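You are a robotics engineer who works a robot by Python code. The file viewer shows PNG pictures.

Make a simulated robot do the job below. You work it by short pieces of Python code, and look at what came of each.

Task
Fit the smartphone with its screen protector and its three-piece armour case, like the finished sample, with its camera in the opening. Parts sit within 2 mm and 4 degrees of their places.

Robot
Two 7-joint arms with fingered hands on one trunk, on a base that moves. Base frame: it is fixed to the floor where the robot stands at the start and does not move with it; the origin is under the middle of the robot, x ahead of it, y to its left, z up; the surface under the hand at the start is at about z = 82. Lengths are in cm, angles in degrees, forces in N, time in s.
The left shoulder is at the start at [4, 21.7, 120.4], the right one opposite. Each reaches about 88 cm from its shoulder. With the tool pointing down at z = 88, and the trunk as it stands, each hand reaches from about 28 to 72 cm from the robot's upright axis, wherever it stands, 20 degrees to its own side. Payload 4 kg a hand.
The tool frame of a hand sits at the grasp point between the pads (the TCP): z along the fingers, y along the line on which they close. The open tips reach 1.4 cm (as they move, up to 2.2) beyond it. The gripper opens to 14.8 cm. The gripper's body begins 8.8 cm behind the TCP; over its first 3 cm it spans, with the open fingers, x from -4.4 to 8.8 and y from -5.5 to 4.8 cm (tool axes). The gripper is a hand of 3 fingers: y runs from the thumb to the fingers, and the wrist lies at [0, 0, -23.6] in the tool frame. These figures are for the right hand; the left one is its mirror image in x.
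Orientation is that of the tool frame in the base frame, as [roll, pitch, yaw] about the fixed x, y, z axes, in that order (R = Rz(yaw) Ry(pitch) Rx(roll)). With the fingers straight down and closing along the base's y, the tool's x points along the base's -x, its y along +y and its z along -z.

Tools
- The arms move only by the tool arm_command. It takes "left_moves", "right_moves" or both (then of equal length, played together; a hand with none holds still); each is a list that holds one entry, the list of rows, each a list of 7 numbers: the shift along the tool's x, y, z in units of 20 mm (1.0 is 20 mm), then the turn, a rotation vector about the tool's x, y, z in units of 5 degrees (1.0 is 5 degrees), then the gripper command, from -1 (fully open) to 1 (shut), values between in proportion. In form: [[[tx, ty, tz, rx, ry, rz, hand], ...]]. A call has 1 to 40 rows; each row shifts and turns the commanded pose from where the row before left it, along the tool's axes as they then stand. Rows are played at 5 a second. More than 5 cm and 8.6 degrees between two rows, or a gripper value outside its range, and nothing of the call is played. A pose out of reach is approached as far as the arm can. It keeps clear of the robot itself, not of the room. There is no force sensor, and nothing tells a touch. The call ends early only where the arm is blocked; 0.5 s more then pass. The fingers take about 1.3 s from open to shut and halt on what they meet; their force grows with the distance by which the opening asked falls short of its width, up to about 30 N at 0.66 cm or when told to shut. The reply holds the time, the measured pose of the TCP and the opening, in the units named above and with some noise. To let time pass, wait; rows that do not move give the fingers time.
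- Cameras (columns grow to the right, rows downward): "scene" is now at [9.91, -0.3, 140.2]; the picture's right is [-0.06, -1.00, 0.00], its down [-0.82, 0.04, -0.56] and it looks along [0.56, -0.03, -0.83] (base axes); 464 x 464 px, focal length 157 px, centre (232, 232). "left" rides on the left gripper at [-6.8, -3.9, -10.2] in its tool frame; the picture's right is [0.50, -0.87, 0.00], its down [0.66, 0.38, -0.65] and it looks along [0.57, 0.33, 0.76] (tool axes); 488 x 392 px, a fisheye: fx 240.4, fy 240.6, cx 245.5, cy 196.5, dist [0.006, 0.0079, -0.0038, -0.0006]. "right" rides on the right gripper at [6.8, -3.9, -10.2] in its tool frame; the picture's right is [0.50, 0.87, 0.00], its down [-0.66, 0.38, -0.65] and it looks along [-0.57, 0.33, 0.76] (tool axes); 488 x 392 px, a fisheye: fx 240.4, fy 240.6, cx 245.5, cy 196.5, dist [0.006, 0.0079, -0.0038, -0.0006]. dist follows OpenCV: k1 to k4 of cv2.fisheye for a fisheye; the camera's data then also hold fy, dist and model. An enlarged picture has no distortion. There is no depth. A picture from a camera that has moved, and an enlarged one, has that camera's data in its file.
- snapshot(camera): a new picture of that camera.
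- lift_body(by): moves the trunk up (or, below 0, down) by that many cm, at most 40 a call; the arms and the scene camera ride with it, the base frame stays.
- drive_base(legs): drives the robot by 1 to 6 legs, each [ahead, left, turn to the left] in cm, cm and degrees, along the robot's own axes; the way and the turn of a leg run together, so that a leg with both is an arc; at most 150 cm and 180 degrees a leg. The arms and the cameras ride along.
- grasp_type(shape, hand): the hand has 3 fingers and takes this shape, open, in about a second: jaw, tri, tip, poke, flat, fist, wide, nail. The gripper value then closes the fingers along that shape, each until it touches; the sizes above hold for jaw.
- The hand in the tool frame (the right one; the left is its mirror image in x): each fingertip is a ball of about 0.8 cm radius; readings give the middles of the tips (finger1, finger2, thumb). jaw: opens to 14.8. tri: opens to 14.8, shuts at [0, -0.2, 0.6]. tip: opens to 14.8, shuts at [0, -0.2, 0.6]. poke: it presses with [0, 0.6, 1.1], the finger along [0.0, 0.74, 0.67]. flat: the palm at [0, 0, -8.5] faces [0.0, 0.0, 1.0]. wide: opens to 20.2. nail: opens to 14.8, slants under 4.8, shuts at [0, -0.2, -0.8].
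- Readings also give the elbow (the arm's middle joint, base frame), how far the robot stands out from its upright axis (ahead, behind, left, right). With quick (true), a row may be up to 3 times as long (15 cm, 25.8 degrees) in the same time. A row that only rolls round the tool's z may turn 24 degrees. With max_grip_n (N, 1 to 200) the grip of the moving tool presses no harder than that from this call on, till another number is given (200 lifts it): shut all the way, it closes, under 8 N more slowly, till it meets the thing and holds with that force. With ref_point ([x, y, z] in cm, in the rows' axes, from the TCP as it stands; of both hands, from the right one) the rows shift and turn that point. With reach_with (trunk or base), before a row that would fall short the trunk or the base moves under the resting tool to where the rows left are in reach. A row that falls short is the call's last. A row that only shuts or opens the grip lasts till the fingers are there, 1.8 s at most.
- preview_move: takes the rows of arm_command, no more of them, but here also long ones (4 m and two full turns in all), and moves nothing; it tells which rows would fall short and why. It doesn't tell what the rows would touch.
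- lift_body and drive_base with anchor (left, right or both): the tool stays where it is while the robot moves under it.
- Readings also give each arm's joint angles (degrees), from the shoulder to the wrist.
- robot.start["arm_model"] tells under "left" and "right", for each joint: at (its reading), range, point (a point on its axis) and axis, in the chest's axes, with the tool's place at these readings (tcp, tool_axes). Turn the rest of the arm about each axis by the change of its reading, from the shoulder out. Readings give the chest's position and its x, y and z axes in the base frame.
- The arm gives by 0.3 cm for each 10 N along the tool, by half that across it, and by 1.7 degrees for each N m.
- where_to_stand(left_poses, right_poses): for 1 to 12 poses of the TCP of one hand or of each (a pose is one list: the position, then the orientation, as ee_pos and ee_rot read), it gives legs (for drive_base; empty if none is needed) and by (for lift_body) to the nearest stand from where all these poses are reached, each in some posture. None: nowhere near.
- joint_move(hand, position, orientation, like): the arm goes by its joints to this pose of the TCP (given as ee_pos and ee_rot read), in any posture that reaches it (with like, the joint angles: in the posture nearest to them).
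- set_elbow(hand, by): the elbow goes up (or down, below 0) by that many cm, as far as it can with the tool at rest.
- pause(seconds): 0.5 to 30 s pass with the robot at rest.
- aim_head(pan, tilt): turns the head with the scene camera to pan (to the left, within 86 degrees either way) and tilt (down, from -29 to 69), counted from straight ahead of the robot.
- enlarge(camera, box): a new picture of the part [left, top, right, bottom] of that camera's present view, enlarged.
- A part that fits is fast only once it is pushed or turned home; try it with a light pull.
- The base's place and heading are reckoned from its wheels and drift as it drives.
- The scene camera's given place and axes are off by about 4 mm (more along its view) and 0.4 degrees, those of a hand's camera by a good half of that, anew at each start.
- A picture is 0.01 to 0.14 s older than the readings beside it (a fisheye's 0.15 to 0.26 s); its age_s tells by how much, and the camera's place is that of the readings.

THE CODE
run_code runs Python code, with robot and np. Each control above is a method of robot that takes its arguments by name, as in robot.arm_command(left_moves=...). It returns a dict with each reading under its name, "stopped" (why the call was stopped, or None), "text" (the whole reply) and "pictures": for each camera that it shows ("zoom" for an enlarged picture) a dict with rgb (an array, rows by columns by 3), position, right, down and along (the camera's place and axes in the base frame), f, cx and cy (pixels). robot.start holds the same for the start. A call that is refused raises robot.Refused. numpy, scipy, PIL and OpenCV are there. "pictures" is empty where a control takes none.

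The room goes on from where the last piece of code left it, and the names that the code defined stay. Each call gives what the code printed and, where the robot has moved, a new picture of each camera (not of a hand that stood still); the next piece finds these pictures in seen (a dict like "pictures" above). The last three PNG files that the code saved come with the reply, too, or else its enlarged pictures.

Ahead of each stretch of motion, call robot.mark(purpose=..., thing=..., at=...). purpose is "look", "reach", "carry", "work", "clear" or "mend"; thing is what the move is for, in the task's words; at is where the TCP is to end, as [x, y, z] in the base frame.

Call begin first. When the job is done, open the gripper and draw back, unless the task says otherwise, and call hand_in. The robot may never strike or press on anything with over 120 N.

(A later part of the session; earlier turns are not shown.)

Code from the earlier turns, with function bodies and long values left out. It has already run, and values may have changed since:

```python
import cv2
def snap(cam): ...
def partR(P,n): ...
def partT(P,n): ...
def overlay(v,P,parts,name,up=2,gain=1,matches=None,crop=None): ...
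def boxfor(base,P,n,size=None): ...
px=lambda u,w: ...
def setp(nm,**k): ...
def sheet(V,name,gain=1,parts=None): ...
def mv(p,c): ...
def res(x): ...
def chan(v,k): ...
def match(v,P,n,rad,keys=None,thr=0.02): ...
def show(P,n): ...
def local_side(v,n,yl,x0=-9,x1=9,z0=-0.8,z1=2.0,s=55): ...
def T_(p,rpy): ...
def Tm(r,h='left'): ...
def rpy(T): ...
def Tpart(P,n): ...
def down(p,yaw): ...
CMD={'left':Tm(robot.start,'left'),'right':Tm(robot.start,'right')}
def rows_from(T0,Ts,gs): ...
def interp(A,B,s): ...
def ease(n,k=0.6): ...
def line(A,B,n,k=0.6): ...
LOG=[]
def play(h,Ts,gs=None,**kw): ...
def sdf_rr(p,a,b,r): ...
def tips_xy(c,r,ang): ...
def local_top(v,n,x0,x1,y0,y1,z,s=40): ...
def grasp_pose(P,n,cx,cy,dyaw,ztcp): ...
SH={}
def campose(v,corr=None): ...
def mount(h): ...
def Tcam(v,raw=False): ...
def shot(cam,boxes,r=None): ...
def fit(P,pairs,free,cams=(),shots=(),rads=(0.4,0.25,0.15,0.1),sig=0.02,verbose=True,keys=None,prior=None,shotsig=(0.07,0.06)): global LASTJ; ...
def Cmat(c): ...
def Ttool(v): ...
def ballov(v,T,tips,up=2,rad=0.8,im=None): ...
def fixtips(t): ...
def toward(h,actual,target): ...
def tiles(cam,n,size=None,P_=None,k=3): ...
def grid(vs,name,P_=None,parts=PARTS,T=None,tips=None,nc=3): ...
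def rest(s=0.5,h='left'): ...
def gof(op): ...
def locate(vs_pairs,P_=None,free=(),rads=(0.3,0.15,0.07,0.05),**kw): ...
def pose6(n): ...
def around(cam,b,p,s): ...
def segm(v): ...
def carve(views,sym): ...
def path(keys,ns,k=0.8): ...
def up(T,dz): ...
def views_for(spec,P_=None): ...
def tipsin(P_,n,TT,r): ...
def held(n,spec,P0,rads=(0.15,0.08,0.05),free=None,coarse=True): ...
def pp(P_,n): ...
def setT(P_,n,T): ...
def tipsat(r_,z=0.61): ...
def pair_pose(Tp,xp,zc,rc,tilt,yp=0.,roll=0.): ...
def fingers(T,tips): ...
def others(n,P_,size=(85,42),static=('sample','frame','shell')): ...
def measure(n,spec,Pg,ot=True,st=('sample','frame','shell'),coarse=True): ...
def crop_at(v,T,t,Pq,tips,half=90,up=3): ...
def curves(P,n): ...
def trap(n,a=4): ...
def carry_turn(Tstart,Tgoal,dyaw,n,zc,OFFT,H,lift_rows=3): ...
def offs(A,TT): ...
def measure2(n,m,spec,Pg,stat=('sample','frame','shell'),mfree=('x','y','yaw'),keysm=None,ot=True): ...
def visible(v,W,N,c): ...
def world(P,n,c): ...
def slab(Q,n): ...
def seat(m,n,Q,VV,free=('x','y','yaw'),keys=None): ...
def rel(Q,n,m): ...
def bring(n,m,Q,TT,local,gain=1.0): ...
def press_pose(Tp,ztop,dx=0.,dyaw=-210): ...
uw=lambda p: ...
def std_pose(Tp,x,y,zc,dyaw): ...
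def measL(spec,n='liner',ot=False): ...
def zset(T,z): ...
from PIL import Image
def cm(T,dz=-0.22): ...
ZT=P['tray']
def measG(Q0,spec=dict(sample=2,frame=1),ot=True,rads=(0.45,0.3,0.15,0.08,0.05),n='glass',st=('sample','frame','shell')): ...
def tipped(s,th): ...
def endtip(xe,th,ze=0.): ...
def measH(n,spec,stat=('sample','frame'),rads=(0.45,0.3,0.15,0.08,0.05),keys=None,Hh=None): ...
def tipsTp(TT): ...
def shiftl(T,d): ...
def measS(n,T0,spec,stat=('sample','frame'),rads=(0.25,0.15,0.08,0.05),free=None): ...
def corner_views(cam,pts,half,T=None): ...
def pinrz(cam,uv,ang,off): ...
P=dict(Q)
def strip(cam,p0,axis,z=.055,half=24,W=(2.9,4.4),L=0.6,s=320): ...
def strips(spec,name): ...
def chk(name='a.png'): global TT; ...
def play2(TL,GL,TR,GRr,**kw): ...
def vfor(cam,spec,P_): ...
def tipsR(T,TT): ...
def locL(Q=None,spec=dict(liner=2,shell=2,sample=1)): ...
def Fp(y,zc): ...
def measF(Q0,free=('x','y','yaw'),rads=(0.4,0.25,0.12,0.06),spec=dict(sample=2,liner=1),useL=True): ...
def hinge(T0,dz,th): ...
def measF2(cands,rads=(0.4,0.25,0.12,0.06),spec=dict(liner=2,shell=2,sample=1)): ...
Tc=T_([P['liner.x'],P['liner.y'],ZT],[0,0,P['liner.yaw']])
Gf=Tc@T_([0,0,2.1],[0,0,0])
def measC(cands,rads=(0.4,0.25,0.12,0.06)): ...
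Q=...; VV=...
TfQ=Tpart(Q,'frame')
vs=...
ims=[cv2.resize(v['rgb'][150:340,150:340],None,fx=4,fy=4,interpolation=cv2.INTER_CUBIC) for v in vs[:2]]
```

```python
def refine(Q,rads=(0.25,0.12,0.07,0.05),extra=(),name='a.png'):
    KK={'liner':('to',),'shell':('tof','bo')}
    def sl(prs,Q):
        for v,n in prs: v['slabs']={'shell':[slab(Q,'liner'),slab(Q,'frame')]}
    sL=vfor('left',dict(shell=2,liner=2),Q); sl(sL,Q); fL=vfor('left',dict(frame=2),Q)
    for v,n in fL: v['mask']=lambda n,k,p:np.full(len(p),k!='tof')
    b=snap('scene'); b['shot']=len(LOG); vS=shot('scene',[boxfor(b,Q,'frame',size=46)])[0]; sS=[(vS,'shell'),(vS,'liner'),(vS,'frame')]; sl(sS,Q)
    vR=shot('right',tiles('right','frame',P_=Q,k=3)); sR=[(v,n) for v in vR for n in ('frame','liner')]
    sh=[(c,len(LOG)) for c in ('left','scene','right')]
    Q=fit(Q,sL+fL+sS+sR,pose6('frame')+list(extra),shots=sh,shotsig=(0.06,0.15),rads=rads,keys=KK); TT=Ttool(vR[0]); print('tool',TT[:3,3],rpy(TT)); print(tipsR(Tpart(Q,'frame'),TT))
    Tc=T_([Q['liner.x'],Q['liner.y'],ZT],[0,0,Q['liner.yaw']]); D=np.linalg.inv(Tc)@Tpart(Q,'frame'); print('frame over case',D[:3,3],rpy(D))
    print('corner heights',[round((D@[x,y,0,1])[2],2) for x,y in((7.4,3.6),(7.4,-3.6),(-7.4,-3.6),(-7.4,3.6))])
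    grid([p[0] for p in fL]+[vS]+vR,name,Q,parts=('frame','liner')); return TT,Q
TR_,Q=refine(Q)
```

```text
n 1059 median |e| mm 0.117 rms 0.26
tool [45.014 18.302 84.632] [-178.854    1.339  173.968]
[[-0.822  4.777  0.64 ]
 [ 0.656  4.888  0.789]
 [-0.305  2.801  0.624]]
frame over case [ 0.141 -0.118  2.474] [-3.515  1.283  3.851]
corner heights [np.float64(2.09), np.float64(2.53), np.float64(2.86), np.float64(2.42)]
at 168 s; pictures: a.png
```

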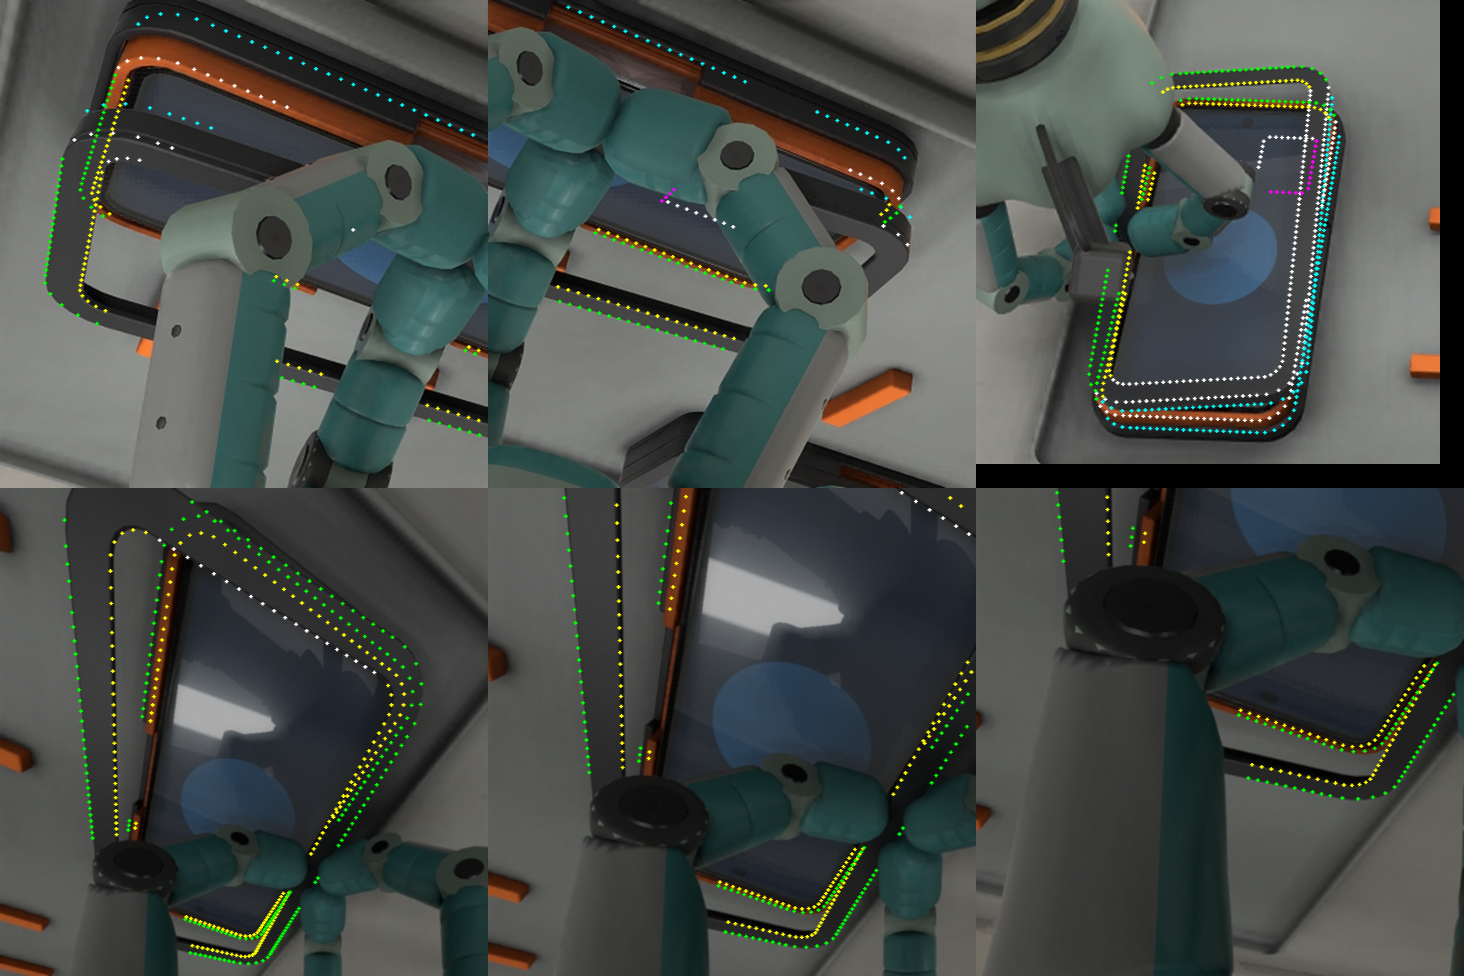

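```python
P=setT(P,'phone',Tpart(P,'liner')@T_([0,0,.18],[0,0,0])); Q.update({k:P[k] for k in P if k.startswith('phone.')})
def refine(Q,rads=(0.3,0.2,0.12,0.07,0.05),extra=(),name='a.png',pre=True):
    KK={'liner':('to',),'shell':('tof','bo'),'phone':('disc',)}
    def sl(prs,Q):
        for v,n in prs: v['slabs']={'shell':[slab(Q,'liner'),slab(Q,'frame')]}
    sL=vfor('left',dict(shell=2,liner=2,sample=1),Q); sl(sL,Q); fL=vfor('left',dict(frame=2),Q)
    for v,n in fL: v['mask']=lambda n,k,p:np.full(len(p),k!='tof')
    b=snap('scene'); b['shot']=len(LOG); vS=shot('scene',[boxfor(b,Q,'frame',size=46)])[0]; sS=[(vS,'shell'),(vS,'liner'),(vS,'phone'),(vS,'frame')]; sl(sS,Q)
    vR=shot('right',tiles('right','frame',P_=Q,k=3)); sR=[(v,n) for v in vR for n in ('frame','liner','phone')]
    sh=[(c,len(LOG)) for c in ('left','scene','right')]
    if pre:
        T0=Ttool(vR[0]); locate([x for x in sR if x[1]!='frame'],Q,rads=(0.4,0.25,0.12),shotsig=(0.03,0.3),keys=KK); print('pre',Ttool(vR[0])[:3,3]-T0[:3,3])
        Q=setT(Q,'frame',Ttool(vR[0])@np.linalg.inv(T0)@Tpart(Q,'frame'))
    Q=fit(Q,sL+fL+sS+sR,pose6('frame')+list(extra),shots=sh,shotsig=(0.1,0.3),rads=rads[1:] if pre else rads,keys=KK); TT=Ttool(vR[0]); print('tool',TT[:3,3],rpy(TT)); print(tipsR(Tpart(Q,'frame'),TT))
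    Tc=T_([Q['liner.x'],Q['liner.y'],ZT],[0,0,Q['liner.yaw']]); D=np.linalg.inv(Tc)@Tpart(Q,'frame'); print('frame over case',D[:3,3],rpy(D))
    print('corner heights',[round(float((D@[x,y,0,1])[2]),2) for x,y in((7.4,3.6),(7.4,-3.6),(-7.4,-3.6),(-7.4,3.6))])
    grid([p[0] for p in fL]+[vS]+vR,name,Q,parts=('frame','liner','phone')); return TT,Q
TR_,Q=refine(Q)
```

```text
n 171 median |e| mm 0.159 rms 0.514
pre [ 0.074 -0.17  -0.058]
n 1259 median |e| mm 0.121 rms 0.287
tool [45.088 18.123 84.571] [-178.857    1.356  173.944]
[[-0.788  4.801  0.564]
 [ 0.69   4.914  0.715]
 [-0.271  2.825  0.58 ]]
frame over case [ 0.195 -0.306  2.416] [-2.64   1.362  3.816]
corner heights [2.07, 2.41, 2.76, 2.43]
at 168 s; pictures: a.png
```

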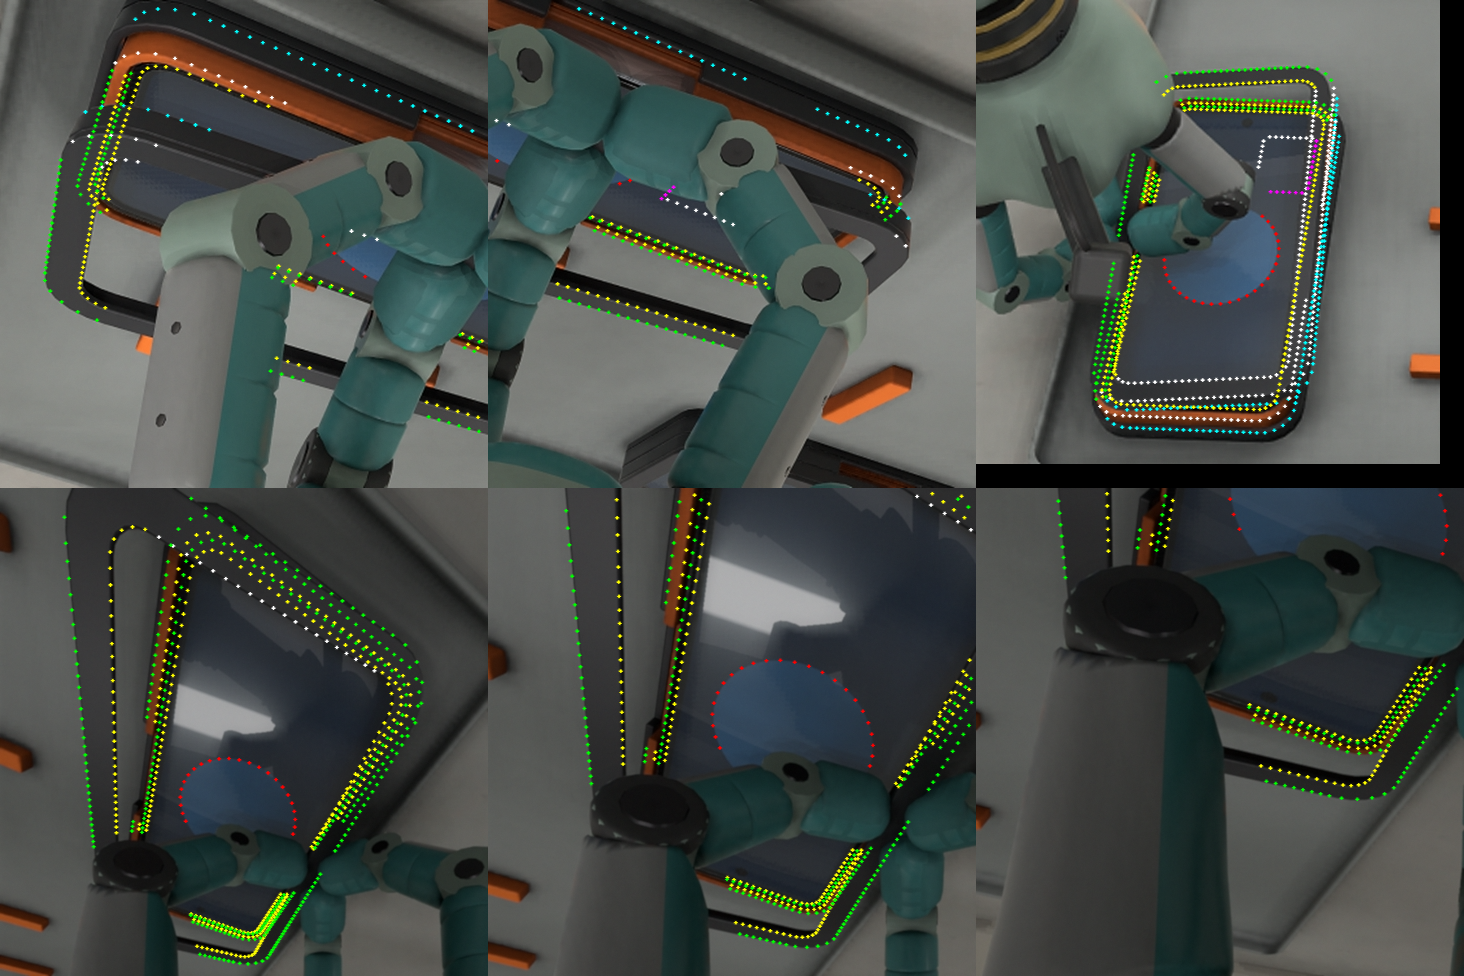

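```python
KK={'liner':('to',),'shell':('tof','bo'),'phone':('disc',)}
def gather(Q):
    def sl(prs,Q):
        for v,n in prs: v['slabs']={'shell':[slab(Q,'liner'),slab(Q,'frame')]}
    sL=vfor('left',dict(shell=2,liner=2,sample=1),Q); sl(sL,Q); fL=vfor('left',dict(frame=2),Q)
    for v,n in fL: v['mask']=lambda n,k,p:np.full(len(p),k!='tof')
    b=snap('scene'); b['shot']=len(LOG); vS=shot('scene',[boxfor(b,Q,'frame',size=46)])[0]; sS=[(vS,'shell'),(vS,'liner'),(vS,'phone'),(vS,'frame')]; sl(sS,Q)
    vR=shot('right',tiles('right','frame',P_=Q,k=3)); sR=[(v,n) for v in vR for n in ('frame','liner','phone')]
    return sL+fL+sS+sR,[p[0] for p in fL]+[vS]+vR
ALL,VV=gather(Q); sh=[(c,len(LOG)) for c in ('left','scene','right')]; SH0=dict(SH); out=[]
for dz,dy,dr in ((0,0,0),(.12,0,1.5),(.2,0,0),(.15,-.15,1),(.25,-.1,1.5)):
    SH.clear(); SH.update(SH0); Qc=dict(Q); Qc['frame.z']+=dz; Qc['frame.y']+=dy; Qc['frame.roll']+=dr
    Qc=fit(Qc,ALL,pose6('frame'),shots=sh,shotsig=(0.15,0.3),rads=(0.15,0.1,0.06),keys=KK,verbose=False)
    per={}
    for m,e in zip(LASTJ[1],LASTJ[2]): per[(m[0]['cam'],m[1])]=per.get((m[0]['cam'],m[1]),0)+int((np.abs(e)<.03).sum())
    D=np.linalg.inv(Tc)@Tpart(Qc,'frame'); print(sum(per.values()),D[:3,3],rpy(D),per); out.append((sum(per.values()),Qc,dict(SH)))
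_,Q,S_=max(out,key=lambda o:o[0]); SH.clear(); SH.update(S_)
print([ (c,SH[c]) for c in sh])
for v in VV: v['rgb']=(255*(v['rgb']/255.)**.7).astype(np.uint8)
grid(VV,'a.png',Q,parts=('frame',))
```

```text
1011 [ 0.198 -0.307  2.421] [-2.698  1.393  3.803] {('left', 'shell'): 86, ('left', 'liner'): 30, ('left', 'sample'): 114, ('left', 'frame'): 104, ('scene', 'shell'): 89, ('scene', 'liner'): 19, ('scene', 'phone'): 13, ('scene', 'frame'): 103, ('right', 'frame'): 320, ('right', 'liner'): 78, ('right', 'phone'): 55}
1017 [ 0.198 -0.307  2.421] [-2.692  1.392  3.801] {('left', 'shell'): 86, ('left', 'liner'): 29, ('left', 'sample'): 116, ('left', 'frame'): 105, ('scene', 'shell'): 89, ('scene', 'liner'): 19, ('scene', 'phone'): 14, ('scene', 'frame'): 110, ('right', 'frame'): 316, ('right', 'liner'): 79, ('right', 'phone'): 54}
1017 [ 0.197 -0.306  2.422] [-2.705  1.389  3.808] {('left', 'shell'): 86, ('left', 'liner'): 30, ('left', 'sample'): 118, ('left', 'frame'): 104, ('scene', 'shell'): 89, ('scene', 'liner'): 19, ('scene', 'phone'): 12, ('scene', 'frame'): 110, ('right', 'frame'): 316, ('right', 'liner'): 80, ('right', 'phone'): 53}
991 [ 0.198 -0.311  2.42 ] [-2.712  1.38   3.806] {('left', 'shell'): 86, ('left', 'liner'): 31, ('left', 'sample'): 121, ('left', 'frame'): 107, ('scene', 'shell'): 89, ('scene', 'liner'): 19, ('scene', 'phone'): 9, ('scene', 'frame'): 107, ('right', 'frame'): 286, ('right', 'liner'): 82, ('right', 'phone'): 54}
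729 [ 0.229 -0.385  2.651] [-1.988 -0.047  3.165] {('left', 'shell'): 86, ('left', 'liner'): 33, ('left', 'sample'): 124, ('left', 'frame'): 36, ('scene', 'shell'): 91, ('scene', 'liner'): 18, ('scene', 'phone'): 13, ('scene', 'frame'): 60, ('right', 'frame'): 137, ('right', 'liner'): 88, ('right', 'phone'): 43}
[(('left', 80), array([ 0.001, -0.001, -0.001, -0.086,  0.155,  0.19 ])), (('scene', 80), array([-0.001,  0.   ,  0.001,  0.004, -0.034,  0.057])), (('right', 80), array([-0.   , -0.   , -0.   , -0.178, -0.045,  0.016]))]
at 168 s; pictures: a.png
```

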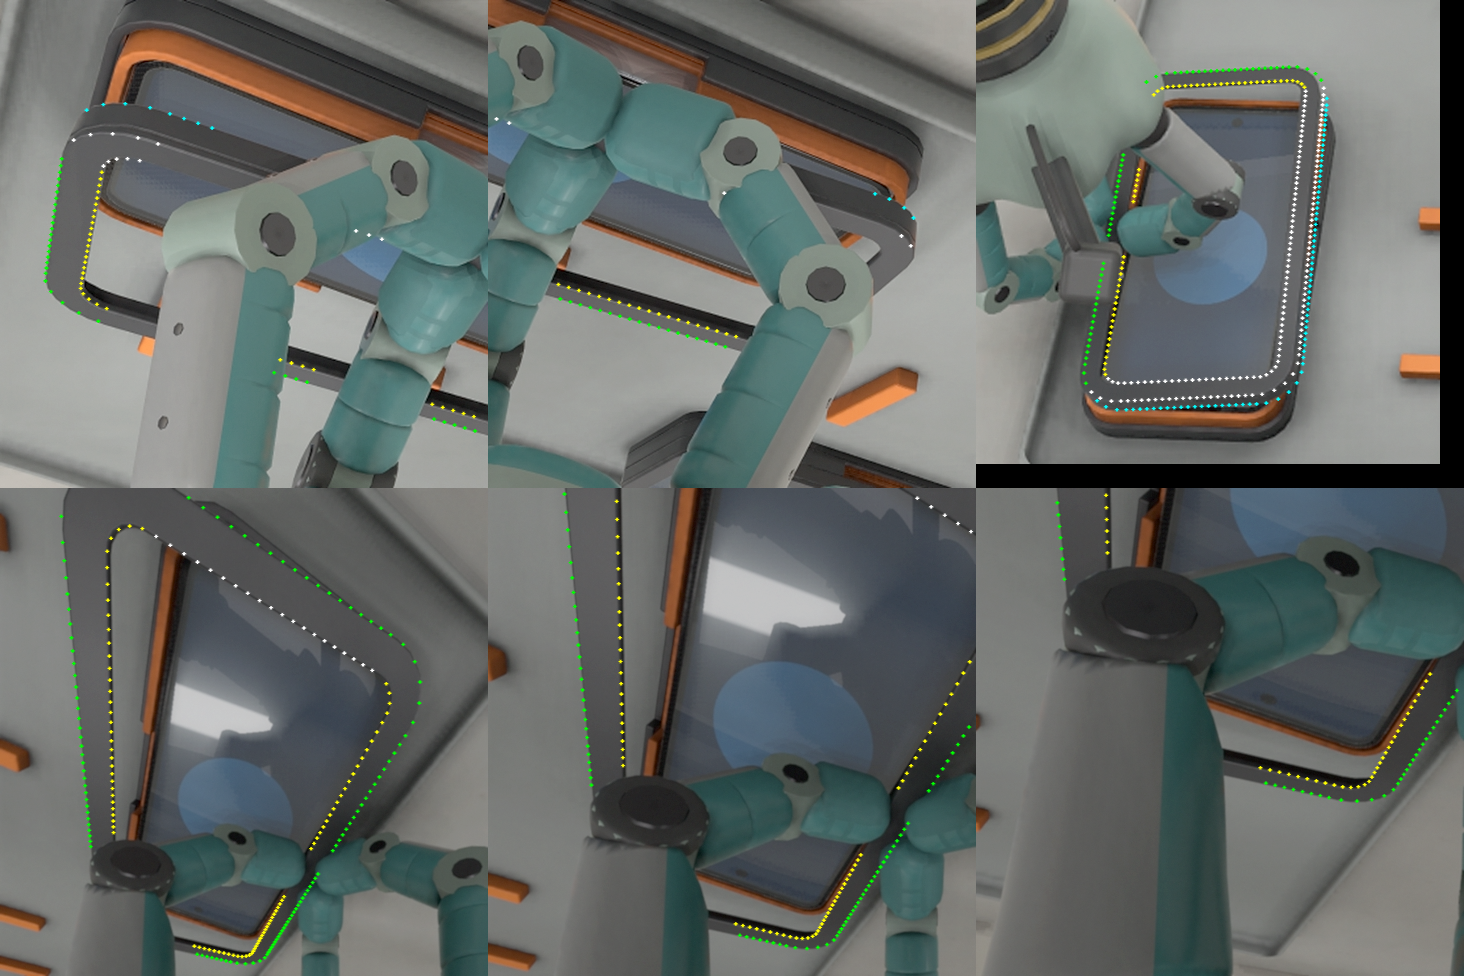

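```python
TR_=Ttool(VV[-1]); HF=np.linalg.inv(TR_)@Tpart(Q,'frame'); HFi=np.linalg.inv(HF); fR=offs(CMD['right'],TR_)
G1=Tc@T_([.22,-.25,1.92],[3.3,1.2,0]); A=fR(G1@HFi); print(A[:3,3],rpy(A))
r=play('right',line(CMD['right'],A,4)+[A,A])
def measJ(T0,alts=((0,0,0),),pre=True):
    Q=setT(P,'frame',T0); ALL,VV=gather(Q); sh=[(c,len(LOG)) for c in ('left','scene','right')]
    for c in sh: SH[c]=SH.get((c[0],PREV),np.zeros(6)).copy()
    if pre: locate([x for x in ALL if x[0]['cam']=='right' and x[1]!='frame'],Q,rads=(0.3,0.2,0.1),shotsig=(0.03,0.3),keys=KK,verbose=False)
    SH0=dict(SH); out=[]
    for dz,dyaw,dr in alts:
        SH.clear(); SH.update(SH0); Qc=setT(P,'frame',T0@T_([0,3.76,dz],[dr,0,dyaw])@T_([0,-3.76,0],[0,0,0]))
        Qc=fit(Qc,[x for x in ALL if x[1]=='frame'],pose6('frame'),rads=(0.35,0.2),verbose=False)
        Qc=fit(Qc,ALL,pose6('frame'),shots=sh,shotsig=(0.15,0.3),rads=(0.15,0.1,0.06),keys=KK,verbose=False)
        per={}
        for m,e in zip(LASTJ[1],LASTJ[2]): per[m[0]['cam'][0]+m[1][:2]]=per.get(m[0]['cam'][0]+m[1][:2],0)+int((np.abs(e)<.03).sum())
        D=np.linalg.inv(Tc)@Tpart(Qc,'frame'); print(sum(per.values()),D[:3,3],rpy(D),per); out.append((sum(per.values()),Qc,dict(SH)))
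    _,Q,S_=max(out,key=lambda o:o[0]); SH.clear(); SH.update(S_); TT=Ttool(VV[-1]); D=np.linalg.inv(Tc)@Tpart(Q,'frame')
    print('corner heights FL FR NR NL',[round(float((D@[x,y,0,1])[2]),2) for x,y in((7.4,3.6),(7.4,-3.6),(-7.4,-3.6),(-7.4,3.6))]); print('tips in frame',tipsR(Tpart(Q,'frame'),TT))
    for v in VV: v['rgb']=(255*(v['rgb']/255.)**.7).astype(np.uint8)
    grid(VV,'a.png',Q,parts=('frame',)); return TT,Q,VV
PREV=80
TR_,Q,VV=measJ(G1,alts=((0,0,0),(0.1,1,-1.5),(0,-1,1.5)))
```

```text
[45.516 18.423 84.405] [175.027   0.975 169.821]
stopped None t 169.2 | cmd [45.516 18.423 84.405] [175.027   0.975 169.821] | got [45.49, 18.43, 84.63] [175.2, 0.7, 169.9] open 0.91 [[0.68, 0.36, -0.82], [-0.86, 0.47, -0.88], [0.01, -1.57, -0.86]]
1007 [ 0.153 -0.079  1.849] [ 3.431  2.107 -0.671] {'lsh': 100, 'lli': 20, 'lsa': 119, 'lfr': 100, 'ssh': 103, 'sli': 24, 'sph': 6, 'sfr': 162, 'rfr': 267, 'rli': 71, 'rph': 35}
708 [ 0.142 -0.198  1.949] [0.604 1.592 0.622] {'lsh': 101, 'lli': 8, 'lsa': 111, 'lfr': 58, 'ssh': 104, 'sli': 27, 'sph': 9, 'sfr': 68, 'rfr': 107, 'rli': 89, 'rph': 26}
1004 [ 0.151 -0.079  1.851] [ 3.433  2.107 -0.661] {'lsh': 100, 'lli': 19, 'lsa': 119, 'lfr': 97, 'ssh': 103, 'sli': 24, 'sph': 6, 'sfr': 159, 'rfr': 272, 'rli': 75, 'rph': 30}
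corner heights FL FR NR NL [1.79, 1.36, 1.91, 2.34]
tips in frame [[-0.798  4.823  0.69 ]
 [ 0.741  4.834  0.833]
 [-0.252  2.854  0.718]]
at 169 s; pictures: scene, right, a.png
```

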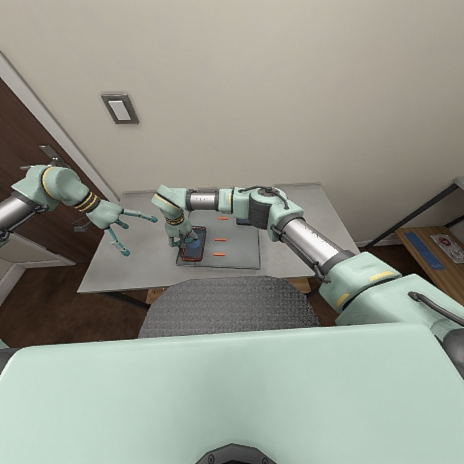

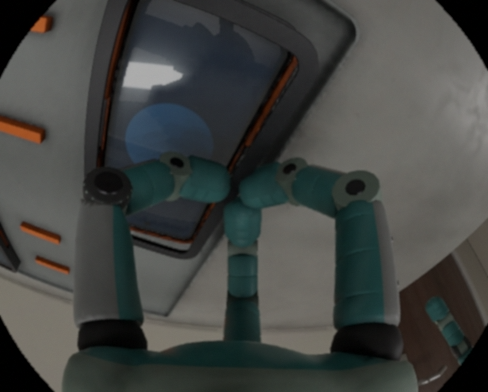

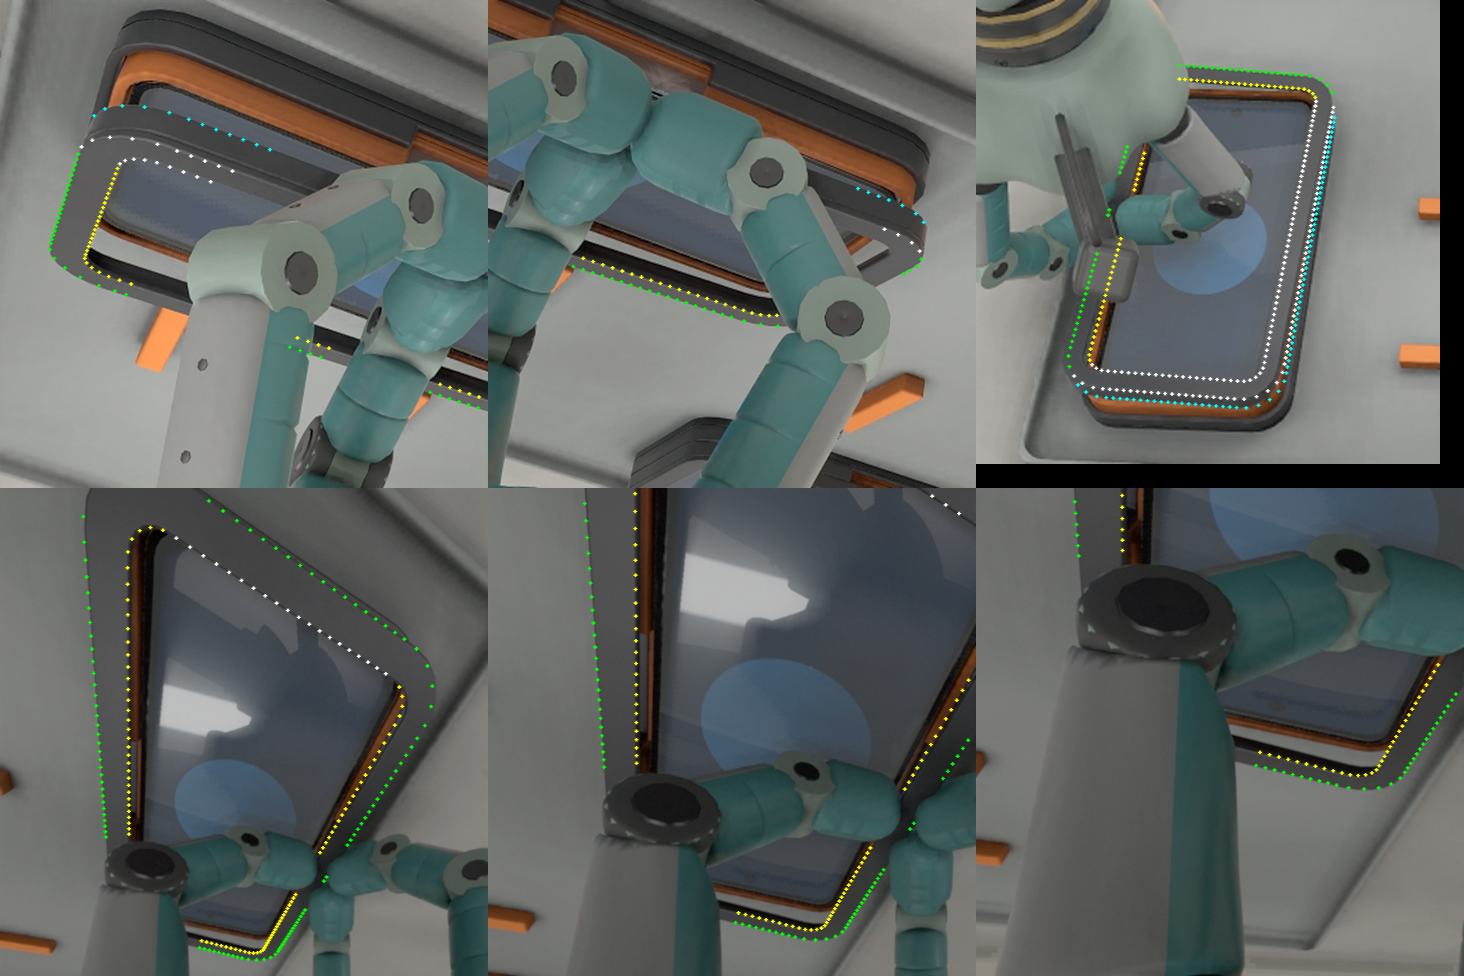

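```python
PREV=len(LOG); HF=np.linalg.inv(TR_)@Tpart(Q,'frame'); HFi=np.linalg.inv(HF); fR=offs(CMD['right'],TR_)
K=[([.17,-.13,1.55],[3.4,2.1,-.25]),([-.16,-.12,1.50],[3.4,2.0,-.1]),([-.16,-.10,1.29],[3.4,.2,0]),([-.12,.18,1.27],[3.3,0,0]),([-.08,.16,1.12],[1.9,0,0])]
Ts=[];A=CMD['right']
for p_,e_ in K:
    Bk=fR(Tc@T_(p_,e_)@HFi); Ts+=[interp(A,Bk,.55),Bk]; A=Bk
r=play('right',Ts+[A,A])
TR_,Q,VV=measJ(Tc@T_([-.03,.05,1.15],[2,0,0]),alts=((0,0,0),(0.15,0.5,-1.5)))
```

```text
stopped None t 171.7 | cmd [45.25  18.691 83.554] [176.421   3.181 170.553] | got [45.12, 18.65, 83.85] [176.3, 3.2, 170.4] open 0.98 [[0.68, 0.36, -0.82], [-0.82, 0.52, -1.04], [0.01, -1.57, -0.86]]
761 [-0.007  0.221  1.304] [ 2.057 -0.515  0.356] {'lsh': 57, 'lli': 24, 'lsa': 102, 'lfr': 103, 'ssh': 46, 'sli': 13, 'sph': 2, 'sfr': 186, 'rfr': 178, 'rli': 45, 'rph': 5}
791 [-0.233  0.14   1.636] [1.85  0.121 0.162] {'lsh': 60, 'lli': 23, 'lsa': 106, 'lfr': 28, 'ssh': 29, 'sli': 10, 'sph': 2, 'sfr': 140, 'rfr': 324, 'rli': 51, 'rph': 18}
corner heights FL FR NR NL [1.74, 1.5, 1.54, 1.77]
tips in frame [[-0.868  4.8    0.618]
 [ 0.624  4.843  0.929]
 [-0.341  2.825  0.629]]
at 172 s; pictures: scene, right, a.png
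```

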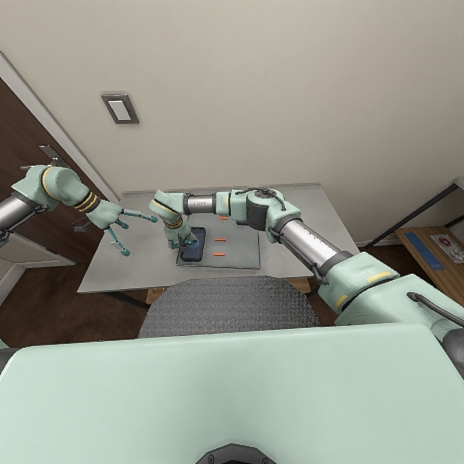

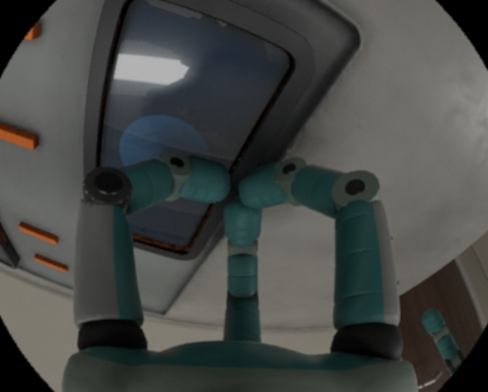

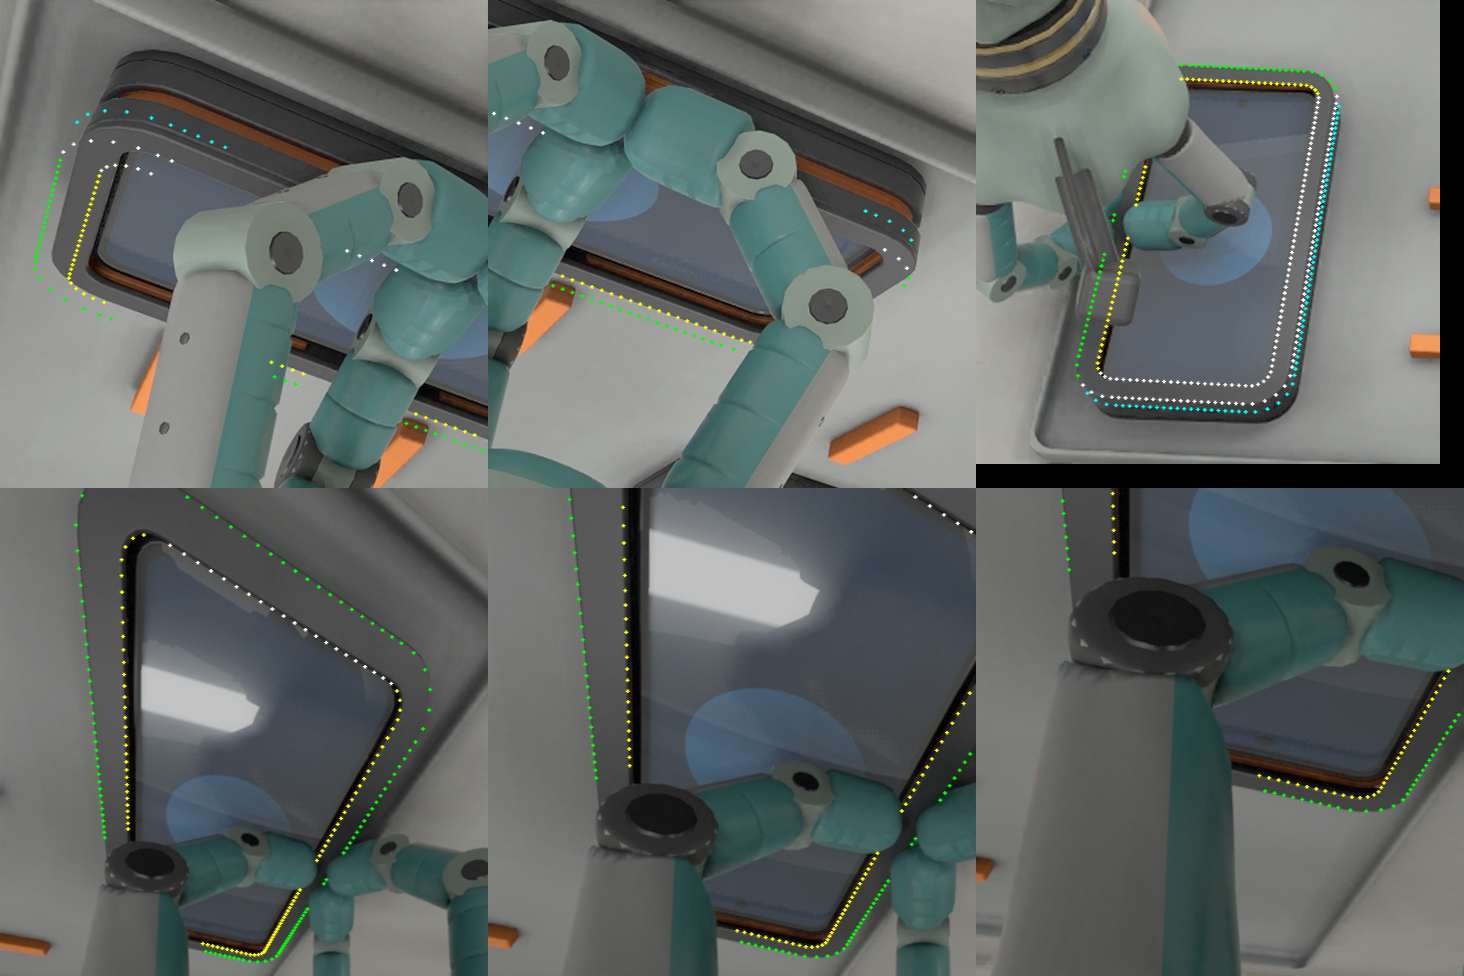

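```python
def setcase(Q,x,y,yaw):
    Q=dict(Q); T=T_([x,y,ZT],[0,0,yaw])
    Q=setT(Q,'shell',T); Q=setT(Q,'liner',T@T_([0,0,.238],[0,0,0])); Q=setT(Q,'phone',T@T_([0,0,.418],[0,0,0])); return Q
def measK(T0,P0):
    Q=setT(P0,'frame',T0); ALL,VV=gather(Q); sh=[(c,len(LOG)) for c in ('left','scene','right')]
    for c in sh: SH[c]=SH.get((c[0],80),np.zeros(6)).copy()
    b=snap('scene'); b['shot']=len(LOG); sS=[(shot('scene',[boxfor(b,Q,'sample',size=None)])[0],'sample')]
    far=[x for x in ALL if x[0]['cam']!='right']
    locate([x for x in far if x[1]=='sample'],Q,rads=(0.2,0.1),shotsig=(0.03,0.1),verbose=False)
    Q=fit(Q,[x for x in far if x[1]=='frame'],pose6('frame'),rads=(0.35,0.2,0.1))
    Q=fit(Q,[x for x in far if x[1]=='shell'],['shell.x','shell.y','shell.yaw'],rads=(0.3,0.2,0.1),keys={'shell':('bo',)}); pp(Q,'shell'); pp(Q,'frame')
    locate([x for x in ALL if x[0]['cam']=='right' and x[1]=='frame'],Q,rads=(0.35,0.2,0.1),shotsig=(0.1,0.3))
    Q=setcase(Q,Q['shell.x'],Q['shell.y'],Q['shell.yaw'])
    Q=fit(Q,ALL,pose6('frame')+['shell.x','shell.y','shell.yaw','phone.x','phone.y','liner.x','liner.y'],shots=sh,shotsig=(0.1,0.2),rads=(0.12,0.06),keys={'liner':('to',),'shell':('bo',),'phone':('disc',)})
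    for n in ('shell','liner','phone','frame'): pp(Q,n)
    D=rel(Q,'frame','shell'); print('corner heights FL FR NR NL',[round(float((D@[x,y,0,1])[2]),2) for x,y in((7.4,3.6),(7.4,-3.6),(-7.4,-3.6),(-7.4,3.6))])
    TT=Ttool(VV[-1]); print('tool',TT[:3,3]); print(tipsR(Tpart(Q,'shell'),TT))
    for v in VV: v['rgb']=(255*(v['rgb']/255.)**.7).astype(np.uint8)
    grid(VV,'a.png',Q,parts=('frame','shell')); return TT,Q,VV
TR_,Q,VV=measK(Tc@T_([0,.2,1.3],[2,-.5,.3]),P)
Ts_=Tpart(Q,'shell')
vs=corner_views('left',[(-6.8,4.1,1),(7.2,3.9,1)],14,T=Ts_)+corner_views('scene',[(-7.9,0,1)],12,T=Ts_)
for v in vs: v['rgb']=(255*(v['rgb']/255.)**.55).astype(np.uint8)
Image.fromarray(np.hstack([cv2.resize(v['rgb'][120:360,120:360],(500,500),interpolation=cv2.INTER_CUBIC) for v in vs])).save('b.png')
```

```text
n 342 median |e| mm 0.13 rms 0.351
n 128 median |e| mm 0.154 rms 0.251
shell [44.846 14.261 82.591  0.     0.    -5.222]
frame [44.828 14.377 83.826  1.584 -0.315 -5.189]
n 382 median |e| mm 0.143 rms 0.274
n 1193 median |e| mm 0.1 rms 0.25
shell [44.725 14.338 82.591  0.     0.    -5.223]
liner [44.964 14.144 82.829  0.     0.    -5.222]
phone [44.743 14.409 83.009  0.     0.    -5.222]
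frame [44.726 14.444 83.862  1.259 -0.251 -5.215]
frame in shell [-0.009  0.106  1.271] [ 1.259 -0.251  0.008]
corner heights FL FR NR NL [1.38, 1.22, 1.16, 1.32]
tool [44.968 18.856 83.843]
[[-0.868  4.88   2.056]
 [ 0.624  4.912  2.367]
 [-0.342  2.906  2.003]]
at 172 s; pictures: a.png, b.png
```

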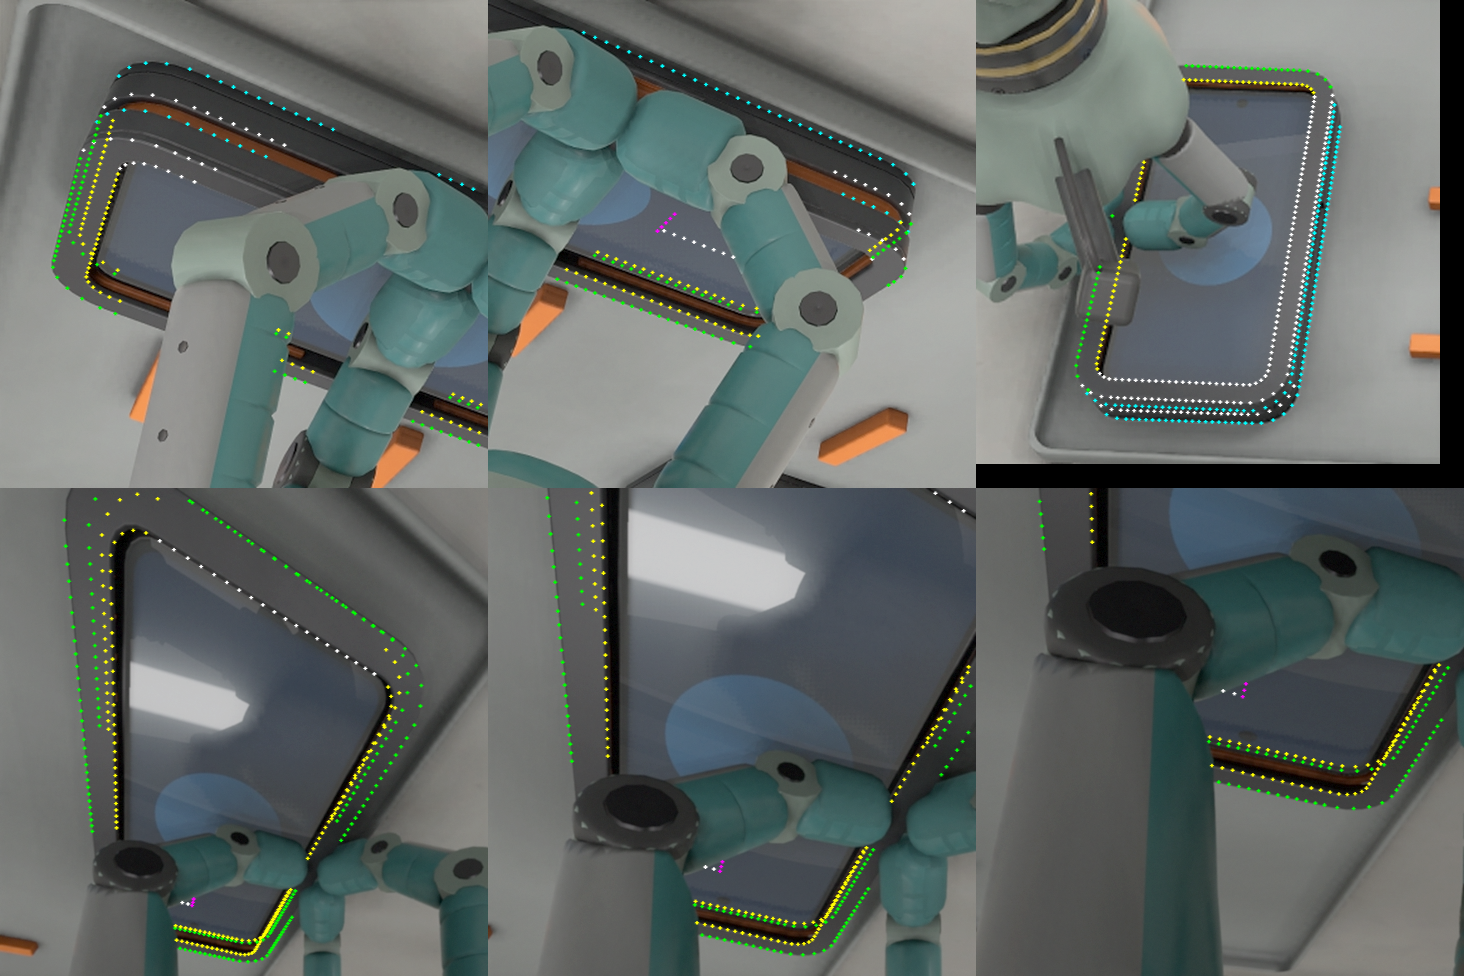

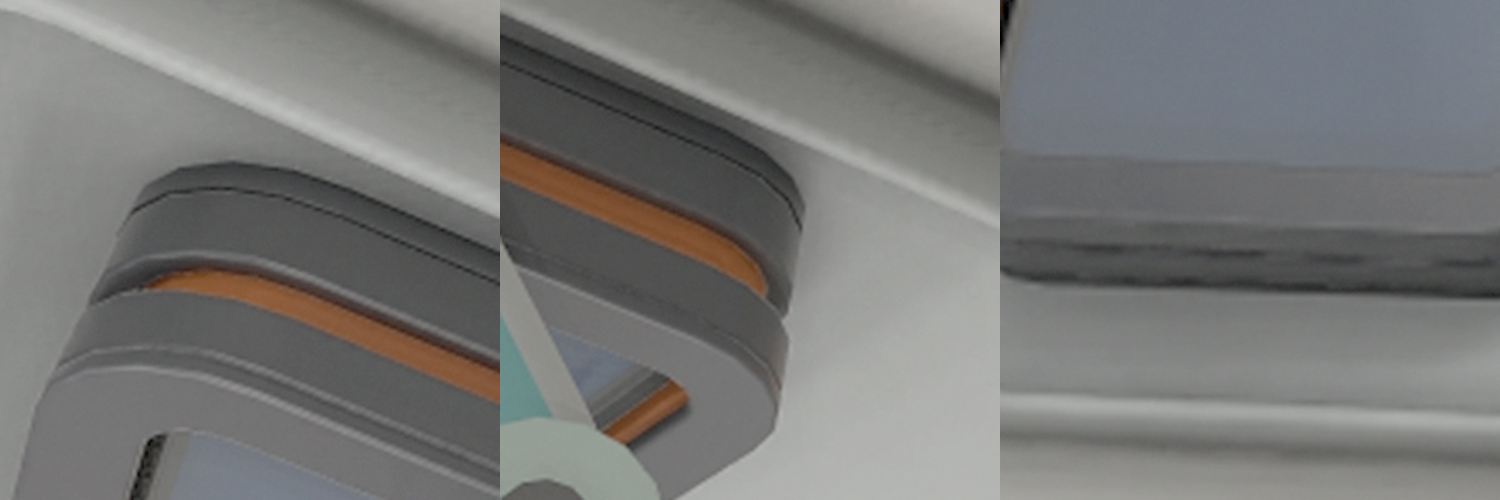

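```python
P=setcase(P,Q['shell.x'],Q['shell.y'],Q['shell.yaw']); Tc=Tpart(P,'shell')
A=up(CMD['right'],-.09)
r=play('right',[A,A,A,A,A],[1.,1.]+[gof(2.3)]*3)
TR_,Q,VV=measK(Tc@T_([0,.05,.95],[0,0,0]),P)
Ts_=Tpart(Q,'shell')
vs=corner_views('left',[(-6.8,4.1,1),(7.2,3.9,1)],14,T=Ts_)+corner_views('scene',[(-7.9,0,1)],12,T=Ts_)
for v in vs: v['rgb']=(255*(v['rgb']/255.)**.55).astype(np.uint8)
Image.fromarray(np.hstack([cv2.resize(v['rgb'][120:360,120:360],(500,500),interpolation=cv2.INTER_CUBIC) for v in vs])).save('b.png')
```

```text
stopped None t 173.7 | cmd [45.25  18.691 83.464] [176.421   3.181 170.553] | got [45.11, 18.7, 83.87] [176.4, 3.2, 170.4] open 2.59 [[1.72, 0.98, -0.76], [-1.58, 1.01, -0.74], [0.02, -2.31, -0.97]]
n 417 median |e| mm 0.191 rms 0.376
n 111 median |e| mm 0.111 rms 0.225
shell [44.837 14.25  82.591  0.     0.    -5.183]
frame [44.857 14.354 83.475  0.052  0.228 -5.018]
n 477 median |e| mm 0.152 rms 0.358
n 1186 median |e| mm 0.123 rms 0.307
shell [44.773 14.251 82.591  0.     0.    -5.141]
liner [44.657 14.169 82.829  0.     0.    -5.183]
phone [44.802 14.332 83.009  0.     0.    -5.183]
frame [44.816 14.348 83.518  0.278  0.123 -5.041]
frame in shell [0.033 0.1   0.927] [0.278 0.123 0.1  ]
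corner heights FL FR NR NL [0.93, 0.89, 0.93, 0.96]
tool [45.025 18.86  83.816]
[[-1.85   5.672  1.953]
 [ 1.439  5.455  2.114]
 [-0.406  2.257  2.041]]
at 174 s; pictures: scene, right, a.png, b.png
```

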